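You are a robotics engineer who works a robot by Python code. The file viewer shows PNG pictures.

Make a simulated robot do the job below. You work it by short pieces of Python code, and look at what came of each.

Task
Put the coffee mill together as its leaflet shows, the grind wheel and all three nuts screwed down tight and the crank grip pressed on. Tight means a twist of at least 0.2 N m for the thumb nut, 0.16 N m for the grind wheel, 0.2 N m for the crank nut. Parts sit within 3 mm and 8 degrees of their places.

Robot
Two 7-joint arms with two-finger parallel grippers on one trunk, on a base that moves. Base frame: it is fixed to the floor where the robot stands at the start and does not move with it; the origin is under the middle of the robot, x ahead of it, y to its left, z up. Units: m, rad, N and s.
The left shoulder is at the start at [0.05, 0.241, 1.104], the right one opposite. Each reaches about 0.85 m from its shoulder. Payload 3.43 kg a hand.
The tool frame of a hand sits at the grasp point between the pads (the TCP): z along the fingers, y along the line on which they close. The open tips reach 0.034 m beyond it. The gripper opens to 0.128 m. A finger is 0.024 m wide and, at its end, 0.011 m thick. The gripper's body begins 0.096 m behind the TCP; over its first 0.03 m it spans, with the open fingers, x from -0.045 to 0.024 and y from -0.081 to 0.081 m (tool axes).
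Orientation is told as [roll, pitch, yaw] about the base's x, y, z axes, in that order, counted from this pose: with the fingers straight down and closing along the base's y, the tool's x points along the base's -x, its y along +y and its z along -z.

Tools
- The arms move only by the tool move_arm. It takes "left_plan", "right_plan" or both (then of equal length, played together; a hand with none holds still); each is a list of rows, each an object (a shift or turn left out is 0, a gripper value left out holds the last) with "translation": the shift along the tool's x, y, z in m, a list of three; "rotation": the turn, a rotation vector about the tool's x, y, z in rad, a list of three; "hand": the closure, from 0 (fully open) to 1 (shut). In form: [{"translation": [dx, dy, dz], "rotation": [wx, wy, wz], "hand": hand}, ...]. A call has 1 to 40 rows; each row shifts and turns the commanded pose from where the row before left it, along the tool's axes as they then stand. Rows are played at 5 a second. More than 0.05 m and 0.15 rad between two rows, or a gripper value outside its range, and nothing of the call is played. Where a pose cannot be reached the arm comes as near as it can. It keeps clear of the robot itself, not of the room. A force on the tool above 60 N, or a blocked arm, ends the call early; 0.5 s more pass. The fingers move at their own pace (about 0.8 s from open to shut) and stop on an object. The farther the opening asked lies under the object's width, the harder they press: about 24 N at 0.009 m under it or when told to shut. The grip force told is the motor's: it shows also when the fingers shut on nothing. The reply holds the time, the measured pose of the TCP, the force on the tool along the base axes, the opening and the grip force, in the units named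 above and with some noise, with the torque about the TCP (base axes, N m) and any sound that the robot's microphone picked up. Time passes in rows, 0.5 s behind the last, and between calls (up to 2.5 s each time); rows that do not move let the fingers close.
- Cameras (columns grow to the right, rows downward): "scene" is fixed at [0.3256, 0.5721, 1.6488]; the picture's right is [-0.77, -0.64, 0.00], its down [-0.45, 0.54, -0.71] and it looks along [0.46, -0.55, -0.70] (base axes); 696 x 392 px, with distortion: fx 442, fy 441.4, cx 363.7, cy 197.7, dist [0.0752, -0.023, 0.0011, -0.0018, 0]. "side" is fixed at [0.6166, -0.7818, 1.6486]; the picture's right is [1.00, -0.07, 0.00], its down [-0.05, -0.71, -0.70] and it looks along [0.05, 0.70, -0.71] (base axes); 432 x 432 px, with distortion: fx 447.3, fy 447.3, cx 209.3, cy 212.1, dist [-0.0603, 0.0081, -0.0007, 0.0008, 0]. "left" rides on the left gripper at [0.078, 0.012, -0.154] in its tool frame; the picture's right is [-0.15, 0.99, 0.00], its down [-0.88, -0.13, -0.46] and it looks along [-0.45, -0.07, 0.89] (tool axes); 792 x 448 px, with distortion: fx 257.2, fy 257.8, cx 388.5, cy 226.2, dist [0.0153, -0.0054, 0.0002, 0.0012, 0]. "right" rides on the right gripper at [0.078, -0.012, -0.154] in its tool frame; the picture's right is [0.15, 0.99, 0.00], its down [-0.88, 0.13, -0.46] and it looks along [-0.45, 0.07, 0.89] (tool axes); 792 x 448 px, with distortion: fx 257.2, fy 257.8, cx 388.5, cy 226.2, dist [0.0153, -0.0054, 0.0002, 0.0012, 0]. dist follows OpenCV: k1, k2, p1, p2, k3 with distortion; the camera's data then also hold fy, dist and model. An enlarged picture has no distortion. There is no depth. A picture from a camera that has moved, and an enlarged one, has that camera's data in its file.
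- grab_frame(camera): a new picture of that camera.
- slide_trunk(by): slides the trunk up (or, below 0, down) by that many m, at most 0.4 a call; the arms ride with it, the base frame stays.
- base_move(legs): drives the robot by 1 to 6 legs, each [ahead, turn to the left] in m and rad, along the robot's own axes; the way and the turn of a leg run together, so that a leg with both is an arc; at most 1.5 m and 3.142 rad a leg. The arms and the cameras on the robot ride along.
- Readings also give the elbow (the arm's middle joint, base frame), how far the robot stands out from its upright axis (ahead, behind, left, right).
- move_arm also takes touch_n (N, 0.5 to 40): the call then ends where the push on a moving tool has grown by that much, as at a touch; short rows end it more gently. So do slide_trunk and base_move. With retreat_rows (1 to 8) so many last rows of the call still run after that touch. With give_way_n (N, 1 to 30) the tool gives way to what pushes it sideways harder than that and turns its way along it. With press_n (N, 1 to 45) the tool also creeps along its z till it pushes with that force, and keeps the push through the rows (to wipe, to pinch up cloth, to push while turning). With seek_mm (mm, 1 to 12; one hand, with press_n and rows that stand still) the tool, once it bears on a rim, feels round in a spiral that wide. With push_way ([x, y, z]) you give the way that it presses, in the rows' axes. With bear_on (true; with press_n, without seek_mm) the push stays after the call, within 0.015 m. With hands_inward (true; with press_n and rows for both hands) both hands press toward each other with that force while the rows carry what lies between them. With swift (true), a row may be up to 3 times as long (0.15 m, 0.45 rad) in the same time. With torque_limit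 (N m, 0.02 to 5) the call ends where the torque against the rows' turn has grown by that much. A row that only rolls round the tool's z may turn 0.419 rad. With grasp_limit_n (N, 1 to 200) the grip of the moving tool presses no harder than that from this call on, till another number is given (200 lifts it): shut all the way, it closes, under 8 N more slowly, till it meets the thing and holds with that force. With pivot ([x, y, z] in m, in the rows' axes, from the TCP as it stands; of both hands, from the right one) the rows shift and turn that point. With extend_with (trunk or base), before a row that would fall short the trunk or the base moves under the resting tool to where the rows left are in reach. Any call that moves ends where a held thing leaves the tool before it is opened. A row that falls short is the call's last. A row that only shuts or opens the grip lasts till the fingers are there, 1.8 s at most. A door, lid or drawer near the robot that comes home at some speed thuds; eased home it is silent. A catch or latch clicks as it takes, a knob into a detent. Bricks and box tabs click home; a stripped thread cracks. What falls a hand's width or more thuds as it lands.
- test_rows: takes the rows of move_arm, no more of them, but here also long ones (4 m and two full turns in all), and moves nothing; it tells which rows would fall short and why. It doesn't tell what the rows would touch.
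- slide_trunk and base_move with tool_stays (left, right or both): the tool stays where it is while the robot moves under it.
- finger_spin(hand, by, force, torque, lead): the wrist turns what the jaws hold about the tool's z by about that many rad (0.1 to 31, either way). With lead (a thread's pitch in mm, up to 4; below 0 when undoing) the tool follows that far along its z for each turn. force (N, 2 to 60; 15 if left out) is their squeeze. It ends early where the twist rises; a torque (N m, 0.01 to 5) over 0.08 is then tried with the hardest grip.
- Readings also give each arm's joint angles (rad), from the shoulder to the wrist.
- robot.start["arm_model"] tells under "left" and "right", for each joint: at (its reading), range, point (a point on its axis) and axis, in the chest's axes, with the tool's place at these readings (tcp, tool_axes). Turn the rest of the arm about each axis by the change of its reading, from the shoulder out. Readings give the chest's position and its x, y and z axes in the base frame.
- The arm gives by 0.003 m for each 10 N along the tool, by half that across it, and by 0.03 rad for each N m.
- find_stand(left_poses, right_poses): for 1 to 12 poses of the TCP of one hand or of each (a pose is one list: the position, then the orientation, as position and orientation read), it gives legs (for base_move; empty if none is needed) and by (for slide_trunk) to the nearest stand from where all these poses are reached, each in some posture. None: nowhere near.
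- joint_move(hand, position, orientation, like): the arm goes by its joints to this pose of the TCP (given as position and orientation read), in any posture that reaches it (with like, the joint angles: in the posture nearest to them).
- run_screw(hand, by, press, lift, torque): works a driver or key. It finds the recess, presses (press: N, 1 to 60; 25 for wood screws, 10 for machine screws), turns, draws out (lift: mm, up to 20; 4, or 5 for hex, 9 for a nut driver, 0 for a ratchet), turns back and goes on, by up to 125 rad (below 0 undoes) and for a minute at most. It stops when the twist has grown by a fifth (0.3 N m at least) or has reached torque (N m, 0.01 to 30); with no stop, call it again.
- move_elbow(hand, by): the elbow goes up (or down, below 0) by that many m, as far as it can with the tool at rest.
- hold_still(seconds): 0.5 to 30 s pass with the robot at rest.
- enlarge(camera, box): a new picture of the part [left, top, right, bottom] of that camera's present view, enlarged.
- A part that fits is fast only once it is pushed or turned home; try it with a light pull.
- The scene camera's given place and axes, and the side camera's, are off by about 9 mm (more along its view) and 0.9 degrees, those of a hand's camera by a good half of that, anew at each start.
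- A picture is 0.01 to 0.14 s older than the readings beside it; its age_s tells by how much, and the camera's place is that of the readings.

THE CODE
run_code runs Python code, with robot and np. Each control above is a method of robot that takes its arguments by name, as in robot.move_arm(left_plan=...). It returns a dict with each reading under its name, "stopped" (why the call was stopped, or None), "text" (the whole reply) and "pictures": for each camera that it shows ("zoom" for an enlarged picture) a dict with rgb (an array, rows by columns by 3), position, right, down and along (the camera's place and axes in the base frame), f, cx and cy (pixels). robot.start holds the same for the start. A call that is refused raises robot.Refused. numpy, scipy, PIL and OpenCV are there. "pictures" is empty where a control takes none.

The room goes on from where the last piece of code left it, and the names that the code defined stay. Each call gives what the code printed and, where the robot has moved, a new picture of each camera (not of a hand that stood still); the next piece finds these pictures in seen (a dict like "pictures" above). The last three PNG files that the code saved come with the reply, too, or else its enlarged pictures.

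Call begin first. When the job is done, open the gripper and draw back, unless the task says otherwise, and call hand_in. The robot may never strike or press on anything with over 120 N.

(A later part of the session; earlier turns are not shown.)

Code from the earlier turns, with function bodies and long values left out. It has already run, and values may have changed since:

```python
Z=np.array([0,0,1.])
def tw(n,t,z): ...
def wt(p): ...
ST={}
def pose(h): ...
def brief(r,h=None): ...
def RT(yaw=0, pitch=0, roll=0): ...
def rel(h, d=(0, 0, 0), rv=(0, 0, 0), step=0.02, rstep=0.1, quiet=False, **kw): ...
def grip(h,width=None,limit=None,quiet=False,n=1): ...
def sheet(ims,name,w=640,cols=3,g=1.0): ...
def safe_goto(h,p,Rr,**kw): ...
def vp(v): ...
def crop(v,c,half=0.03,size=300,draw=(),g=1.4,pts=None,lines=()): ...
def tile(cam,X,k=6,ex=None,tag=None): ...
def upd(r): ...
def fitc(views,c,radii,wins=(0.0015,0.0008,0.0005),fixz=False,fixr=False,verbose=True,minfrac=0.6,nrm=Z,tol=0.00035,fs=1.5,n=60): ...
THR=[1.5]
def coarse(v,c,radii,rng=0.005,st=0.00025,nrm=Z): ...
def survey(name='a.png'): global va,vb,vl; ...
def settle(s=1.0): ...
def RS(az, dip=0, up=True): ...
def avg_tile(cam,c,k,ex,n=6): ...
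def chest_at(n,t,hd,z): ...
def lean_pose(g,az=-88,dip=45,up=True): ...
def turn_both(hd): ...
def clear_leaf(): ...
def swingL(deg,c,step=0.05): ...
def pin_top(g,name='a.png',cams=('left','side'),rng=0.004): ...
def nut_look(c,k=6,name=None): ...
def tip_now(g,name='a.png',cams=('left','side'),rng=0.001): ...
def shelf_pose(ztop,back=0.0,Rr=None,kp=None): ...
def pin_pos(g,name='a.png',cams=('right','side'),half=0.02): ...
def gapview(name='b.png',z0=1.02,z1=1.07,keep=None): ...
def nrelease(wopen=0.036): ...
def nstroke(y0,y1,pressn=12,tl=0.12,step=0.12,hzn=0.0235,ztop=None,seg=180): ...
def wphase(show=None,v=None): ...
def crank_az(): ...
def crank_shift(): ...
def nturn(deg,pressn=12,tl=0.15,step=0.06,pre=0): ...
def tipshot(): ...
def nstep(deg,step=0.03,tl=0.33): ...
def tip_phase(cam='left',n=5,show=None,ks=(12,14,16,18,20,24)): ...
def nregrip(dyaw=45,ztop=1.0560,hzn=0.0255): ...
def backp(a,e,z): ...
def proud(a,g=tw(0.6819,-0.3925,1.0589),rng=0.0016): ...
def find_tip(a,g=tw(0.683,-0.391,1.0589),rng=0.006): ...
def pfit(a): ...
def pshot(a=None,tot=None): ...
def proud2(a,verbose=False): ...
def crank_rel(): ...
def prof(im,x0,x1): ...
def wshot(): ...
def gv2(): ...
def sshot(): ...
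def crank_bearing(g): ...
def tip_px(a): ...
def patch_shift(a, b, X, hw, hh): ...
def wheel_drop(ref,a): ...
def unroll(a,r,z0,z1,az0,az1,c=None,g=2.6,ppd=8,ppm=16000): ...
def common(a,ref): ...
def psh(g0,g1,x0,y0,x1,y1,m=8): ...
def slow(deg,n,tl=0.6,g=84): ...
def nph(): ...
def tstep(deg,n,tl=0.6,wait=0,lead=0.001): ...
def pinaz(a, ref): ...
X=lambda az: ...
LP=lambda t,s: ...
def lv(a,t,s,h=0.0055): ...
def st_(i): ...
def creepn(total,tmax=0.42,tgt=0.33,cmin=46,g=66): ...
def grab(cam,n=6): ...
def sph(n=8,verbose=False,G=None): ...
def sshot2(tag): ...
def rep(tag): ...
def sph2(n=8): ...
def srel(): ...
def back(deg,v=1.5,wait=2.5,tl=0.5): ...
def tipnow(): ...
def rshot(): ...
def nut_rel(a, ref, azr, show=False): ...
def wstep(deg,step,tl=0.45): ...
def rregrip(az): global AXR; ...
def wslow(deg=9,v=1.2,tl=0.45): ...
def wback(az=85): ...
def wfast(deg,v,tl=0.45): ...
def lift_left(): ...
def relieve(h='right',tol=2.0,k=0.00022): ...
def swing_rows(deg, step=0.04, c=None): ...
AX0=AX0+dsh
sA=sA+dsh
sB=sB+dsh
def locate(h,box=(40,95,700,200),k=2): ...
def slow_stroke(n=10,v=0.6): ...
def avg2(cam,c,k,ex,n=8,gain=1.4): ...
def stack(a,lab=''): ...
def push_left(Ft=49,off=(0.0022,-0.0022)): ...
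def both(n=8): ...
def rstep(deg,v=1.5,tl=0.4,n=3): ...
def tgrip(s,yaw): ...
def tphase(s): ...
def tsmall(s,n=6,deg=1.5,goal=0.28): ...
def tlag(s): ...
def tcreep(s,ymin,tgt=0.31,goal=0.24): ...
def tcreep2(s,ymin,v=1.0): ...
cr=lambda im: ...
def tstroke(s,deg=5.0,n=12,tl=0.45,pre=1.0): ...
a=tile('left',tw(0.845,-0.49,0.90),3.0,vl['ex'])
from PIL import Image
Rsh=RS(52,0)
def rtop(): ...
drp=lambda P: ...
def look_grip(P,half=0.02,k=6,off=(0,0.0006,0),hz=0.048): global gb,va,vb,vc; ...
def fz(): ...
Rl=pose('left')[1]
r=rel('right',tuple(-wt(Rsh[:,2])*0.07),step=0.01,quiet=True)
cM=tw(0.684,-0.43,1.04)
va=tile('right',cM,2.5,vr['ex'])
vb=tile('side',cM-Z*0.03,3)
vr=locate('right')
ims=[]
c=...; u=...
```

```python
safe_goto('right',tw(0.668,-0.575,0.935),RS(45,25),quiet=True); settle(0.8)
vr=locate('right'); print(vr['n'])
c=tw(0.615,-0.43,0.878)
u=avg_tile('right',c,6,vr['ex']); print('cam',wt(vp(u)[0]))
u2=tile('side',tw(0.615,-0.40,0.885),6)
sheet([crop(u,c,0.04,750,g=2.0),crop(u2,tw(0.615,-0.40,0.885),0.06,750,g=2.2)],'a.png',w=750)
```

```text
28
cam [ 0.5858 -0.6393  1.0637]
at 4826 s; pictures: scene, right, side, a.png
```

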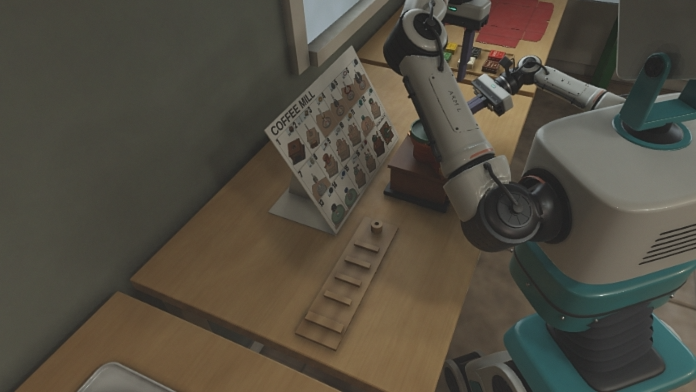

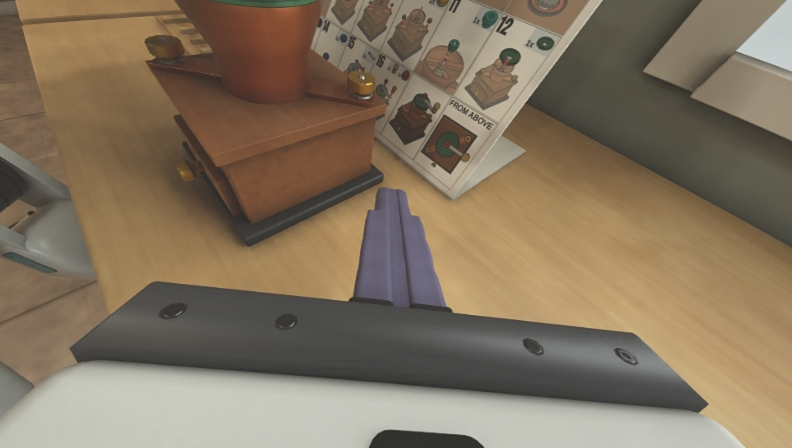

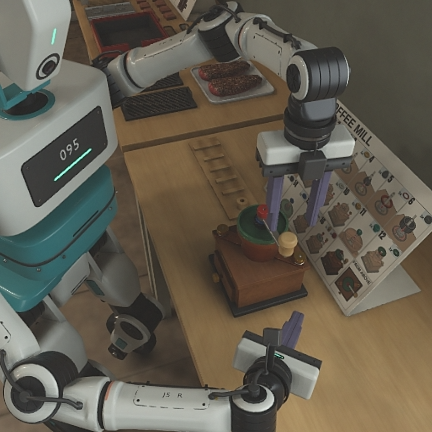

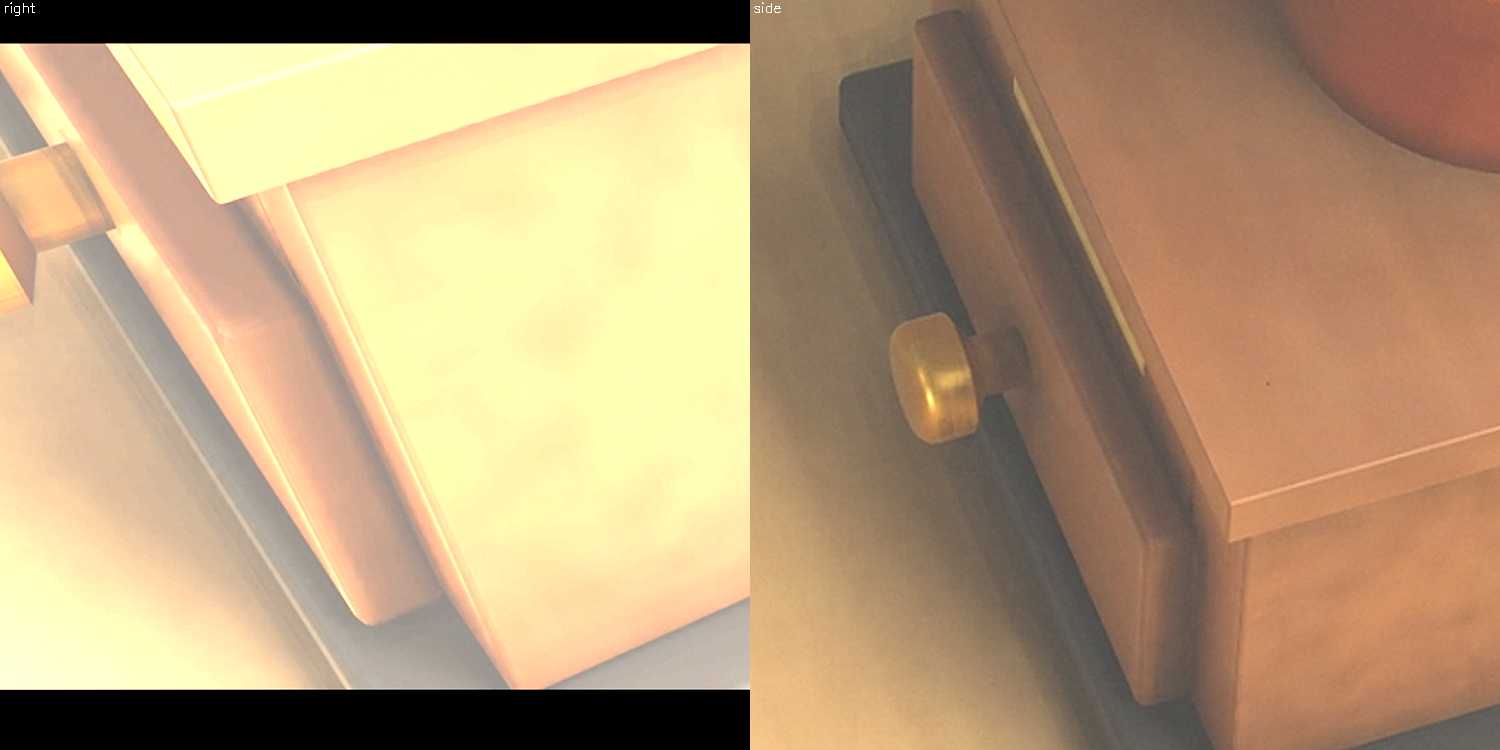

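```python
safe_goto('right',tw(0.37,-0.70,1.12),RS(35,30),via=[(tw(0.58,-0.66,1.0),RS(42,28))],quiet=True)
grip('right',0.1,n=2,quiet=True)
safe_goto('left',tw(0.684,-0.41,1.19),RT(-100),via=[(tw(0.684,-0.475,1.18),RT(-100))],quiet=True); settle(0.8)
vl=locate('left'); print(vl['n'])
GRp=tw(0.684,-0.486,1.0635)
va=tile('left',GRp,6,vl['ex']); vb=tile('side',GRp,6); THR[0]=1.5
c0=coarse(va,GRp,[(0.0169,'all')],0.005)
cg,_,g=fitc([va,vb],c0,[(0.0169,'all')],wins=(0.0015,0.001,0.0006),minfrac=0.4,fixr=True)
d=wt(cg)-wt(AX0); print('crank az',np.degrees(np.arctan2(d[1],d[0])),'r',np.hypot(*d[:2]))
out=survey('b.png')
sheet([crop(u,cg,0.03,600,draw=[(cg,0.0169)],g=1.3) for u in (tile('left',GRp,6,vl['ex']),tile('side',GRp,6))],'a.png',w=600)
```

```text
68
[ 0.6838 -0.4861  1.0645] r [16.9] good 1 / 2 [0.67 0.18]
crank az -90.15222555188616 r 0.09773742040604733
lid
   centre [ 0.6834 -0.3884  1.0116] tilt deg (n,t) [-0.01 -0.1 ] inl 0.92
sA [ 0.6245 -0.3271  0.962 ] shift mm [ 0.53  1.03 -0.11] 2
sB [ 0.7431 -0.4484  0.9619] shift mm [-0.87 -0.1  -0.12] 2
tip [ 0.6834 -0.3888  1.0587] shift mm [-0.74 -0.33 -0.43] 2
at 4835 s; pictures: scene, right, left, side, b.png, a.png
```

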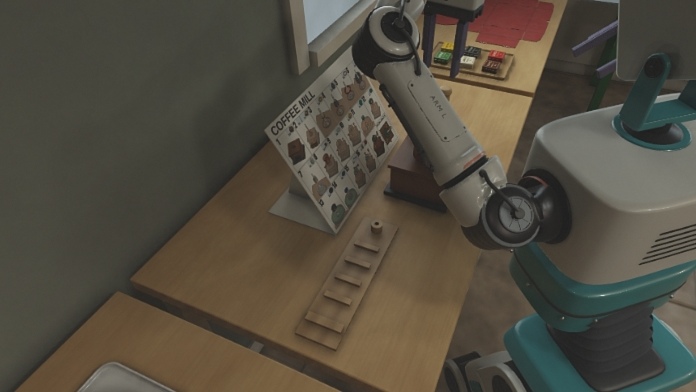

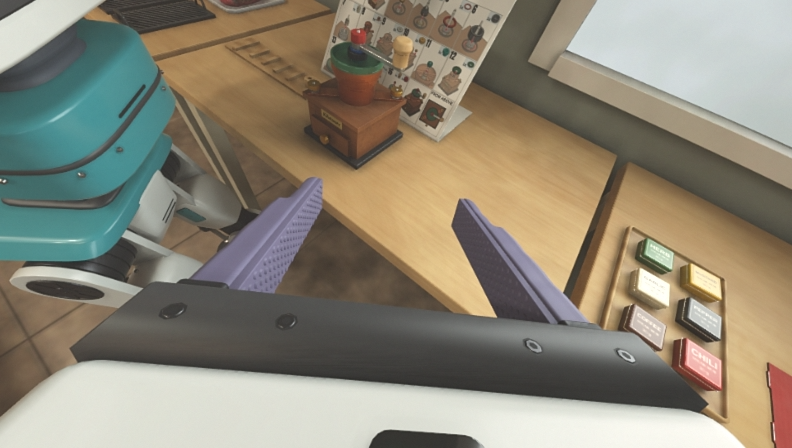

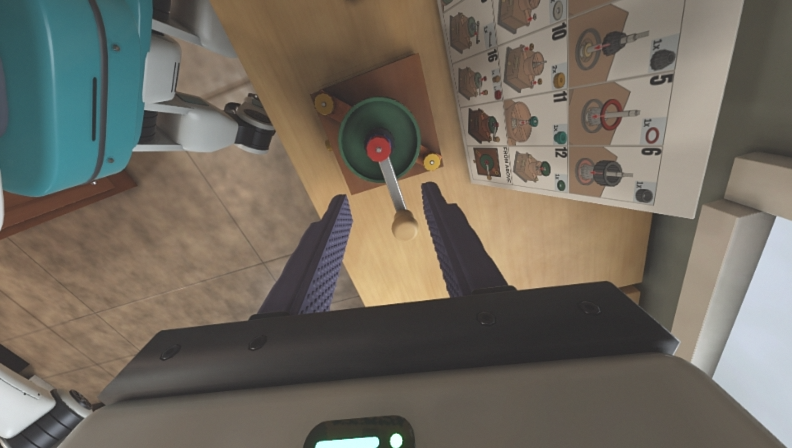

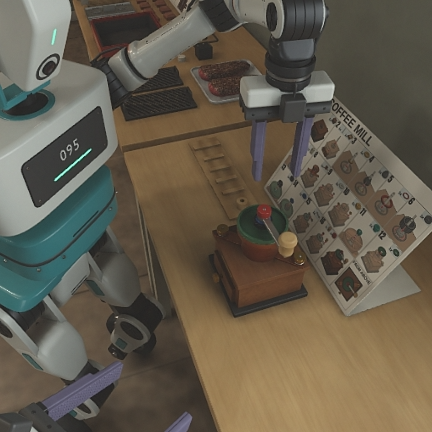

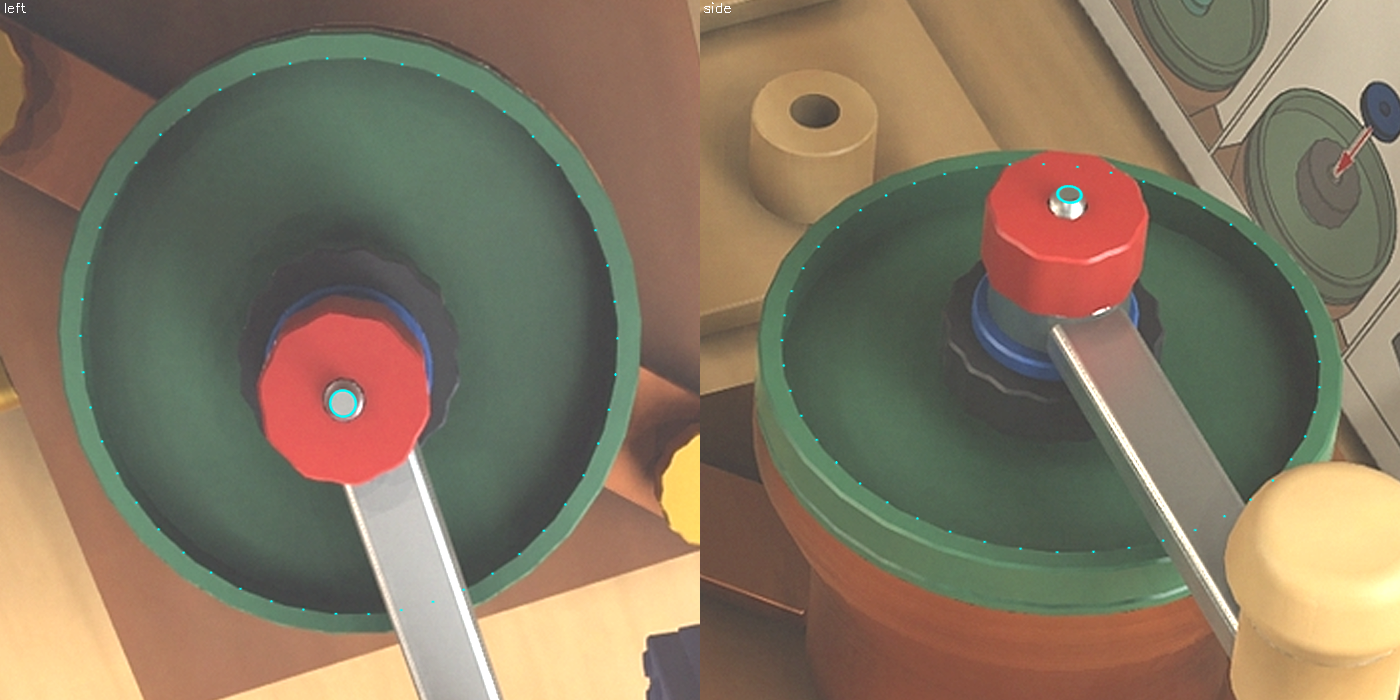

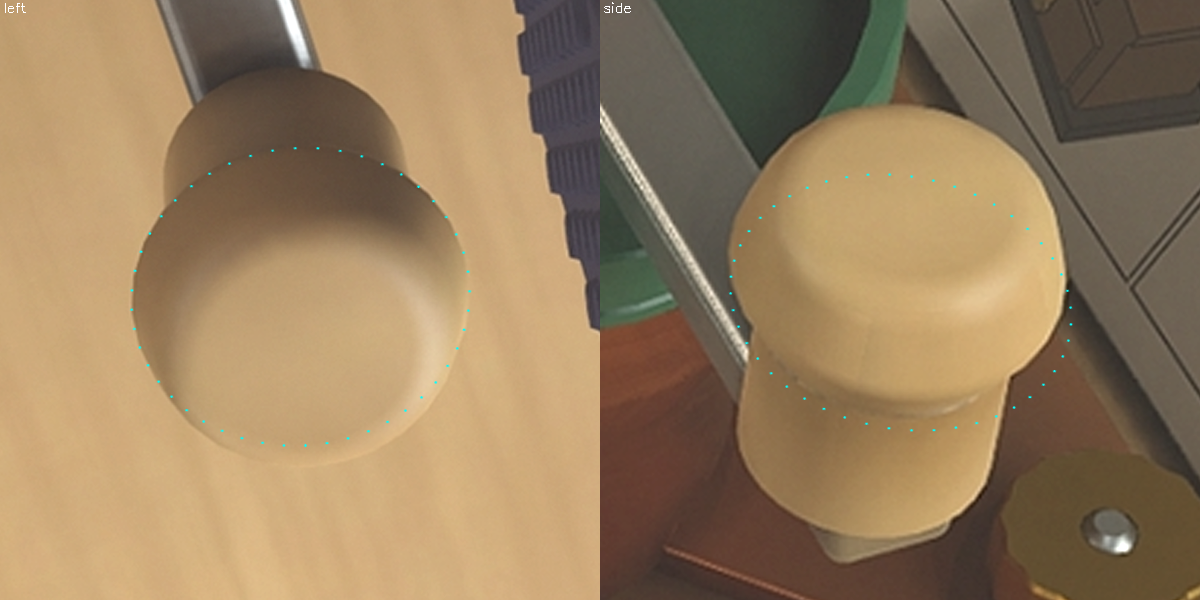

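```python
safe_goto('left',tw(0.74,-0.05,1.17),RT(-55),via=[(tw(0.70,-0.25,1.19),RT(-85))],quiet=True)
grip('left',0.1,n=2,quiet=True); settle(2.0)
brief(ST,'left'); brief(ST,'right')
a=tile('side',np.r_[AX0[:2],0.96],2.6); Image.fromarray(a['rgb']).resize((800,800),Image.LANCZOS).save('a.png')
```

```text
Traceback (most recent call last):
  File "code385", line 1, in <module>
    safe_goto('left',tw(0.74,-0.05,1.17),RT(-55),via=[(tw(0.70,-0.25,1.19),RT(-85))],quiet=True)
    ~~~~~~~~~^^^^^^^^^^^^^^^^^^^^^^^^^^^^^^^^^^^^^^^^^^^^^^^^^^^^^^^^^^^^^^^^^^^^^^^^^^^^^^^^^^^
  File "code14", line 52, in safe_goto
    if 'every row is in reach' not in t: raise Abort(t)
                                         ^^^^^^^^^^^^^^
Abort: left hand would fall short: row 6 (row 6: joint 1, 6 at its end (1 is at the shoulder); short by 0.06 m and 0.157 rad; another posture of the arm reaches the last pose; with extend_with the robot looks for a place from which the rows are in reach)
at 4835 s; pictures: scene, side
```

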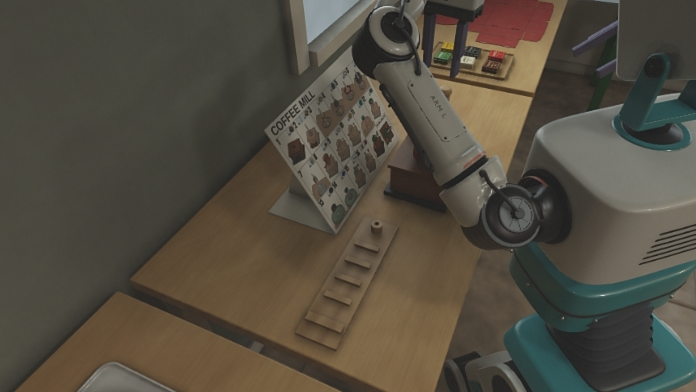

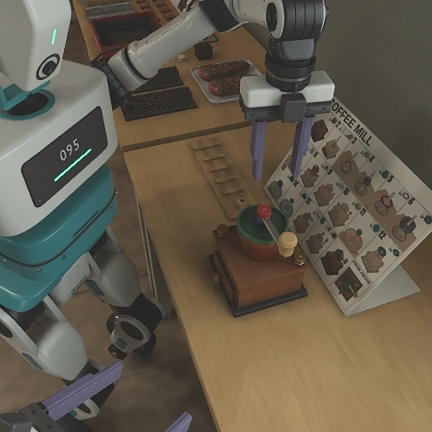

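```python
turn_both(-35)
safe_goto('left',tw(0.83,0.04,1.07),RT(-45),via=[(tw(0.71,-0.28,1.15),RT(-100)),(tw(0.76,-0.12,1.12),RT(-70))],quiet=True)
grip('left',0.1,n=2,quiet=True); settle(2.0)
brief(ST,'left'); brief(ST,'right')
a=tile('side',np.r_[AX0[:2],0.96],2.6); Image.fromarray(a['rgb']).resize((800,800),Image.LANCZOS).save('a.png')
```

```text
base [  0.257  -0.141 -34.315] None [0.571, 0.28, 0.3, 0.642]
left ntz [ 0.6844 -0.4092  1.1914] ori [ -0.3   0.1 -99.8] F [0.0, -0.5, 1.3] w 0.0557 g 0.1 q [ 2.16  0.04 -1.71  0.89  2.12 -1.85 -0.25]
right ntz [ 0.3719 -0.6993  1.118 ] ori [   0.1   60.  -144.9] F [-0.6, -1.0, 0.8] w 0.0999 g 0.1 q [ 0.75  1.7  -0.63  1.59 -0.46  1.39 -1.31]
left ntz [0.8302 0.0393 1.0688] ori [  0.2  -0.3 -45.2] F [0.02, 0.29, -0.23] w 0.0999 g 0.1 q [ 2.27  1.45 -1.87  1.77  1.73 -1.94  0.15]
right ntz [ 0.372  -0.6994  1.1181] ori [   0.1   60.  -144.8] F [-0.01, 0.28, 0.0] w 0.0999 g 0.1 q [ 0.75  1.7  -0.62  1.59 -0.47  1.39 -1.31]
at 4847 s; pictures: scene, left, side, a.png
```

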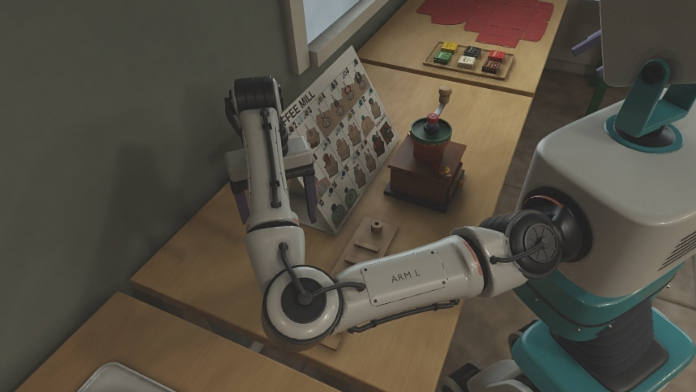

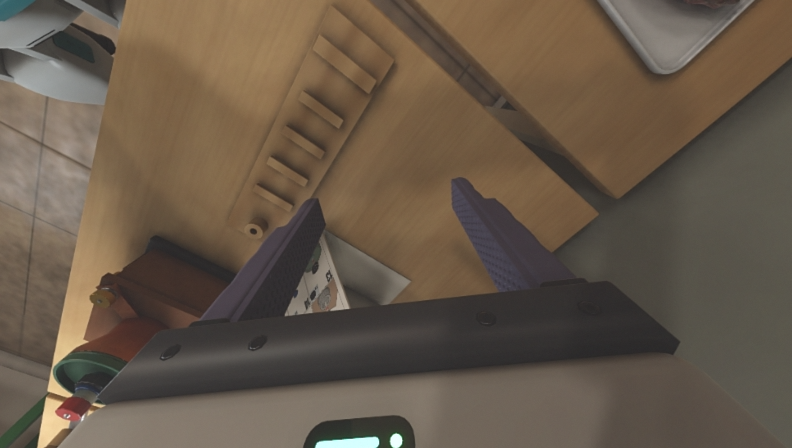

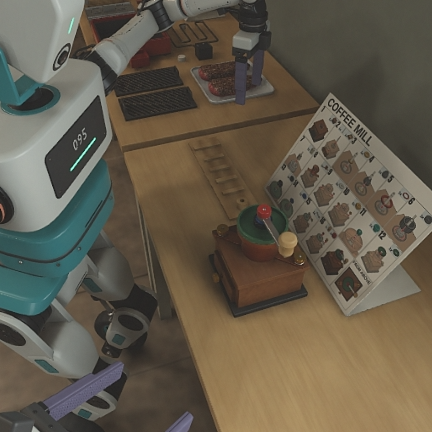

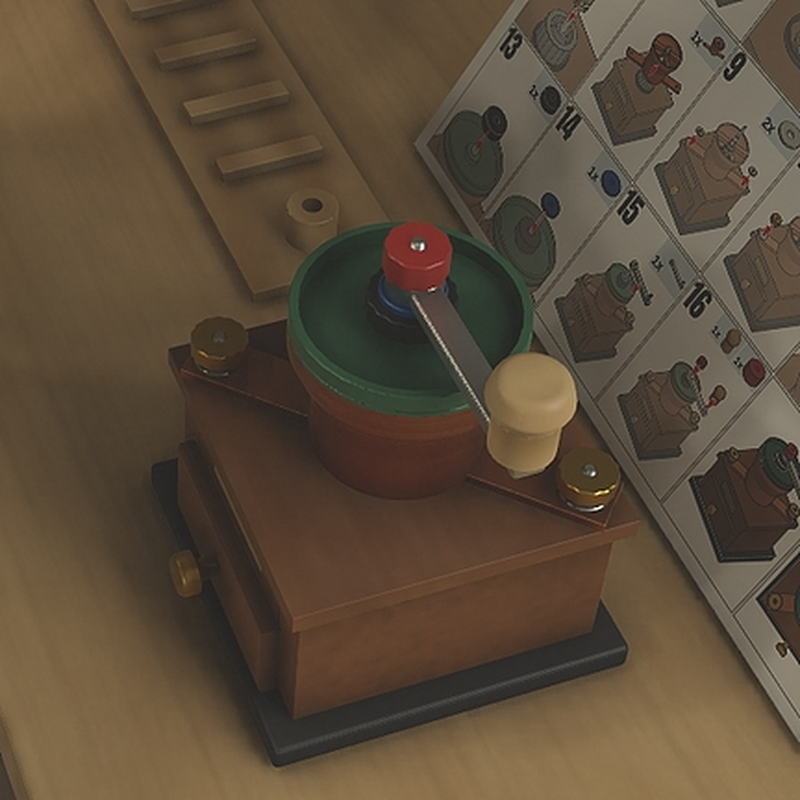

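Request:
hand_in()

```text
Handed in.
```

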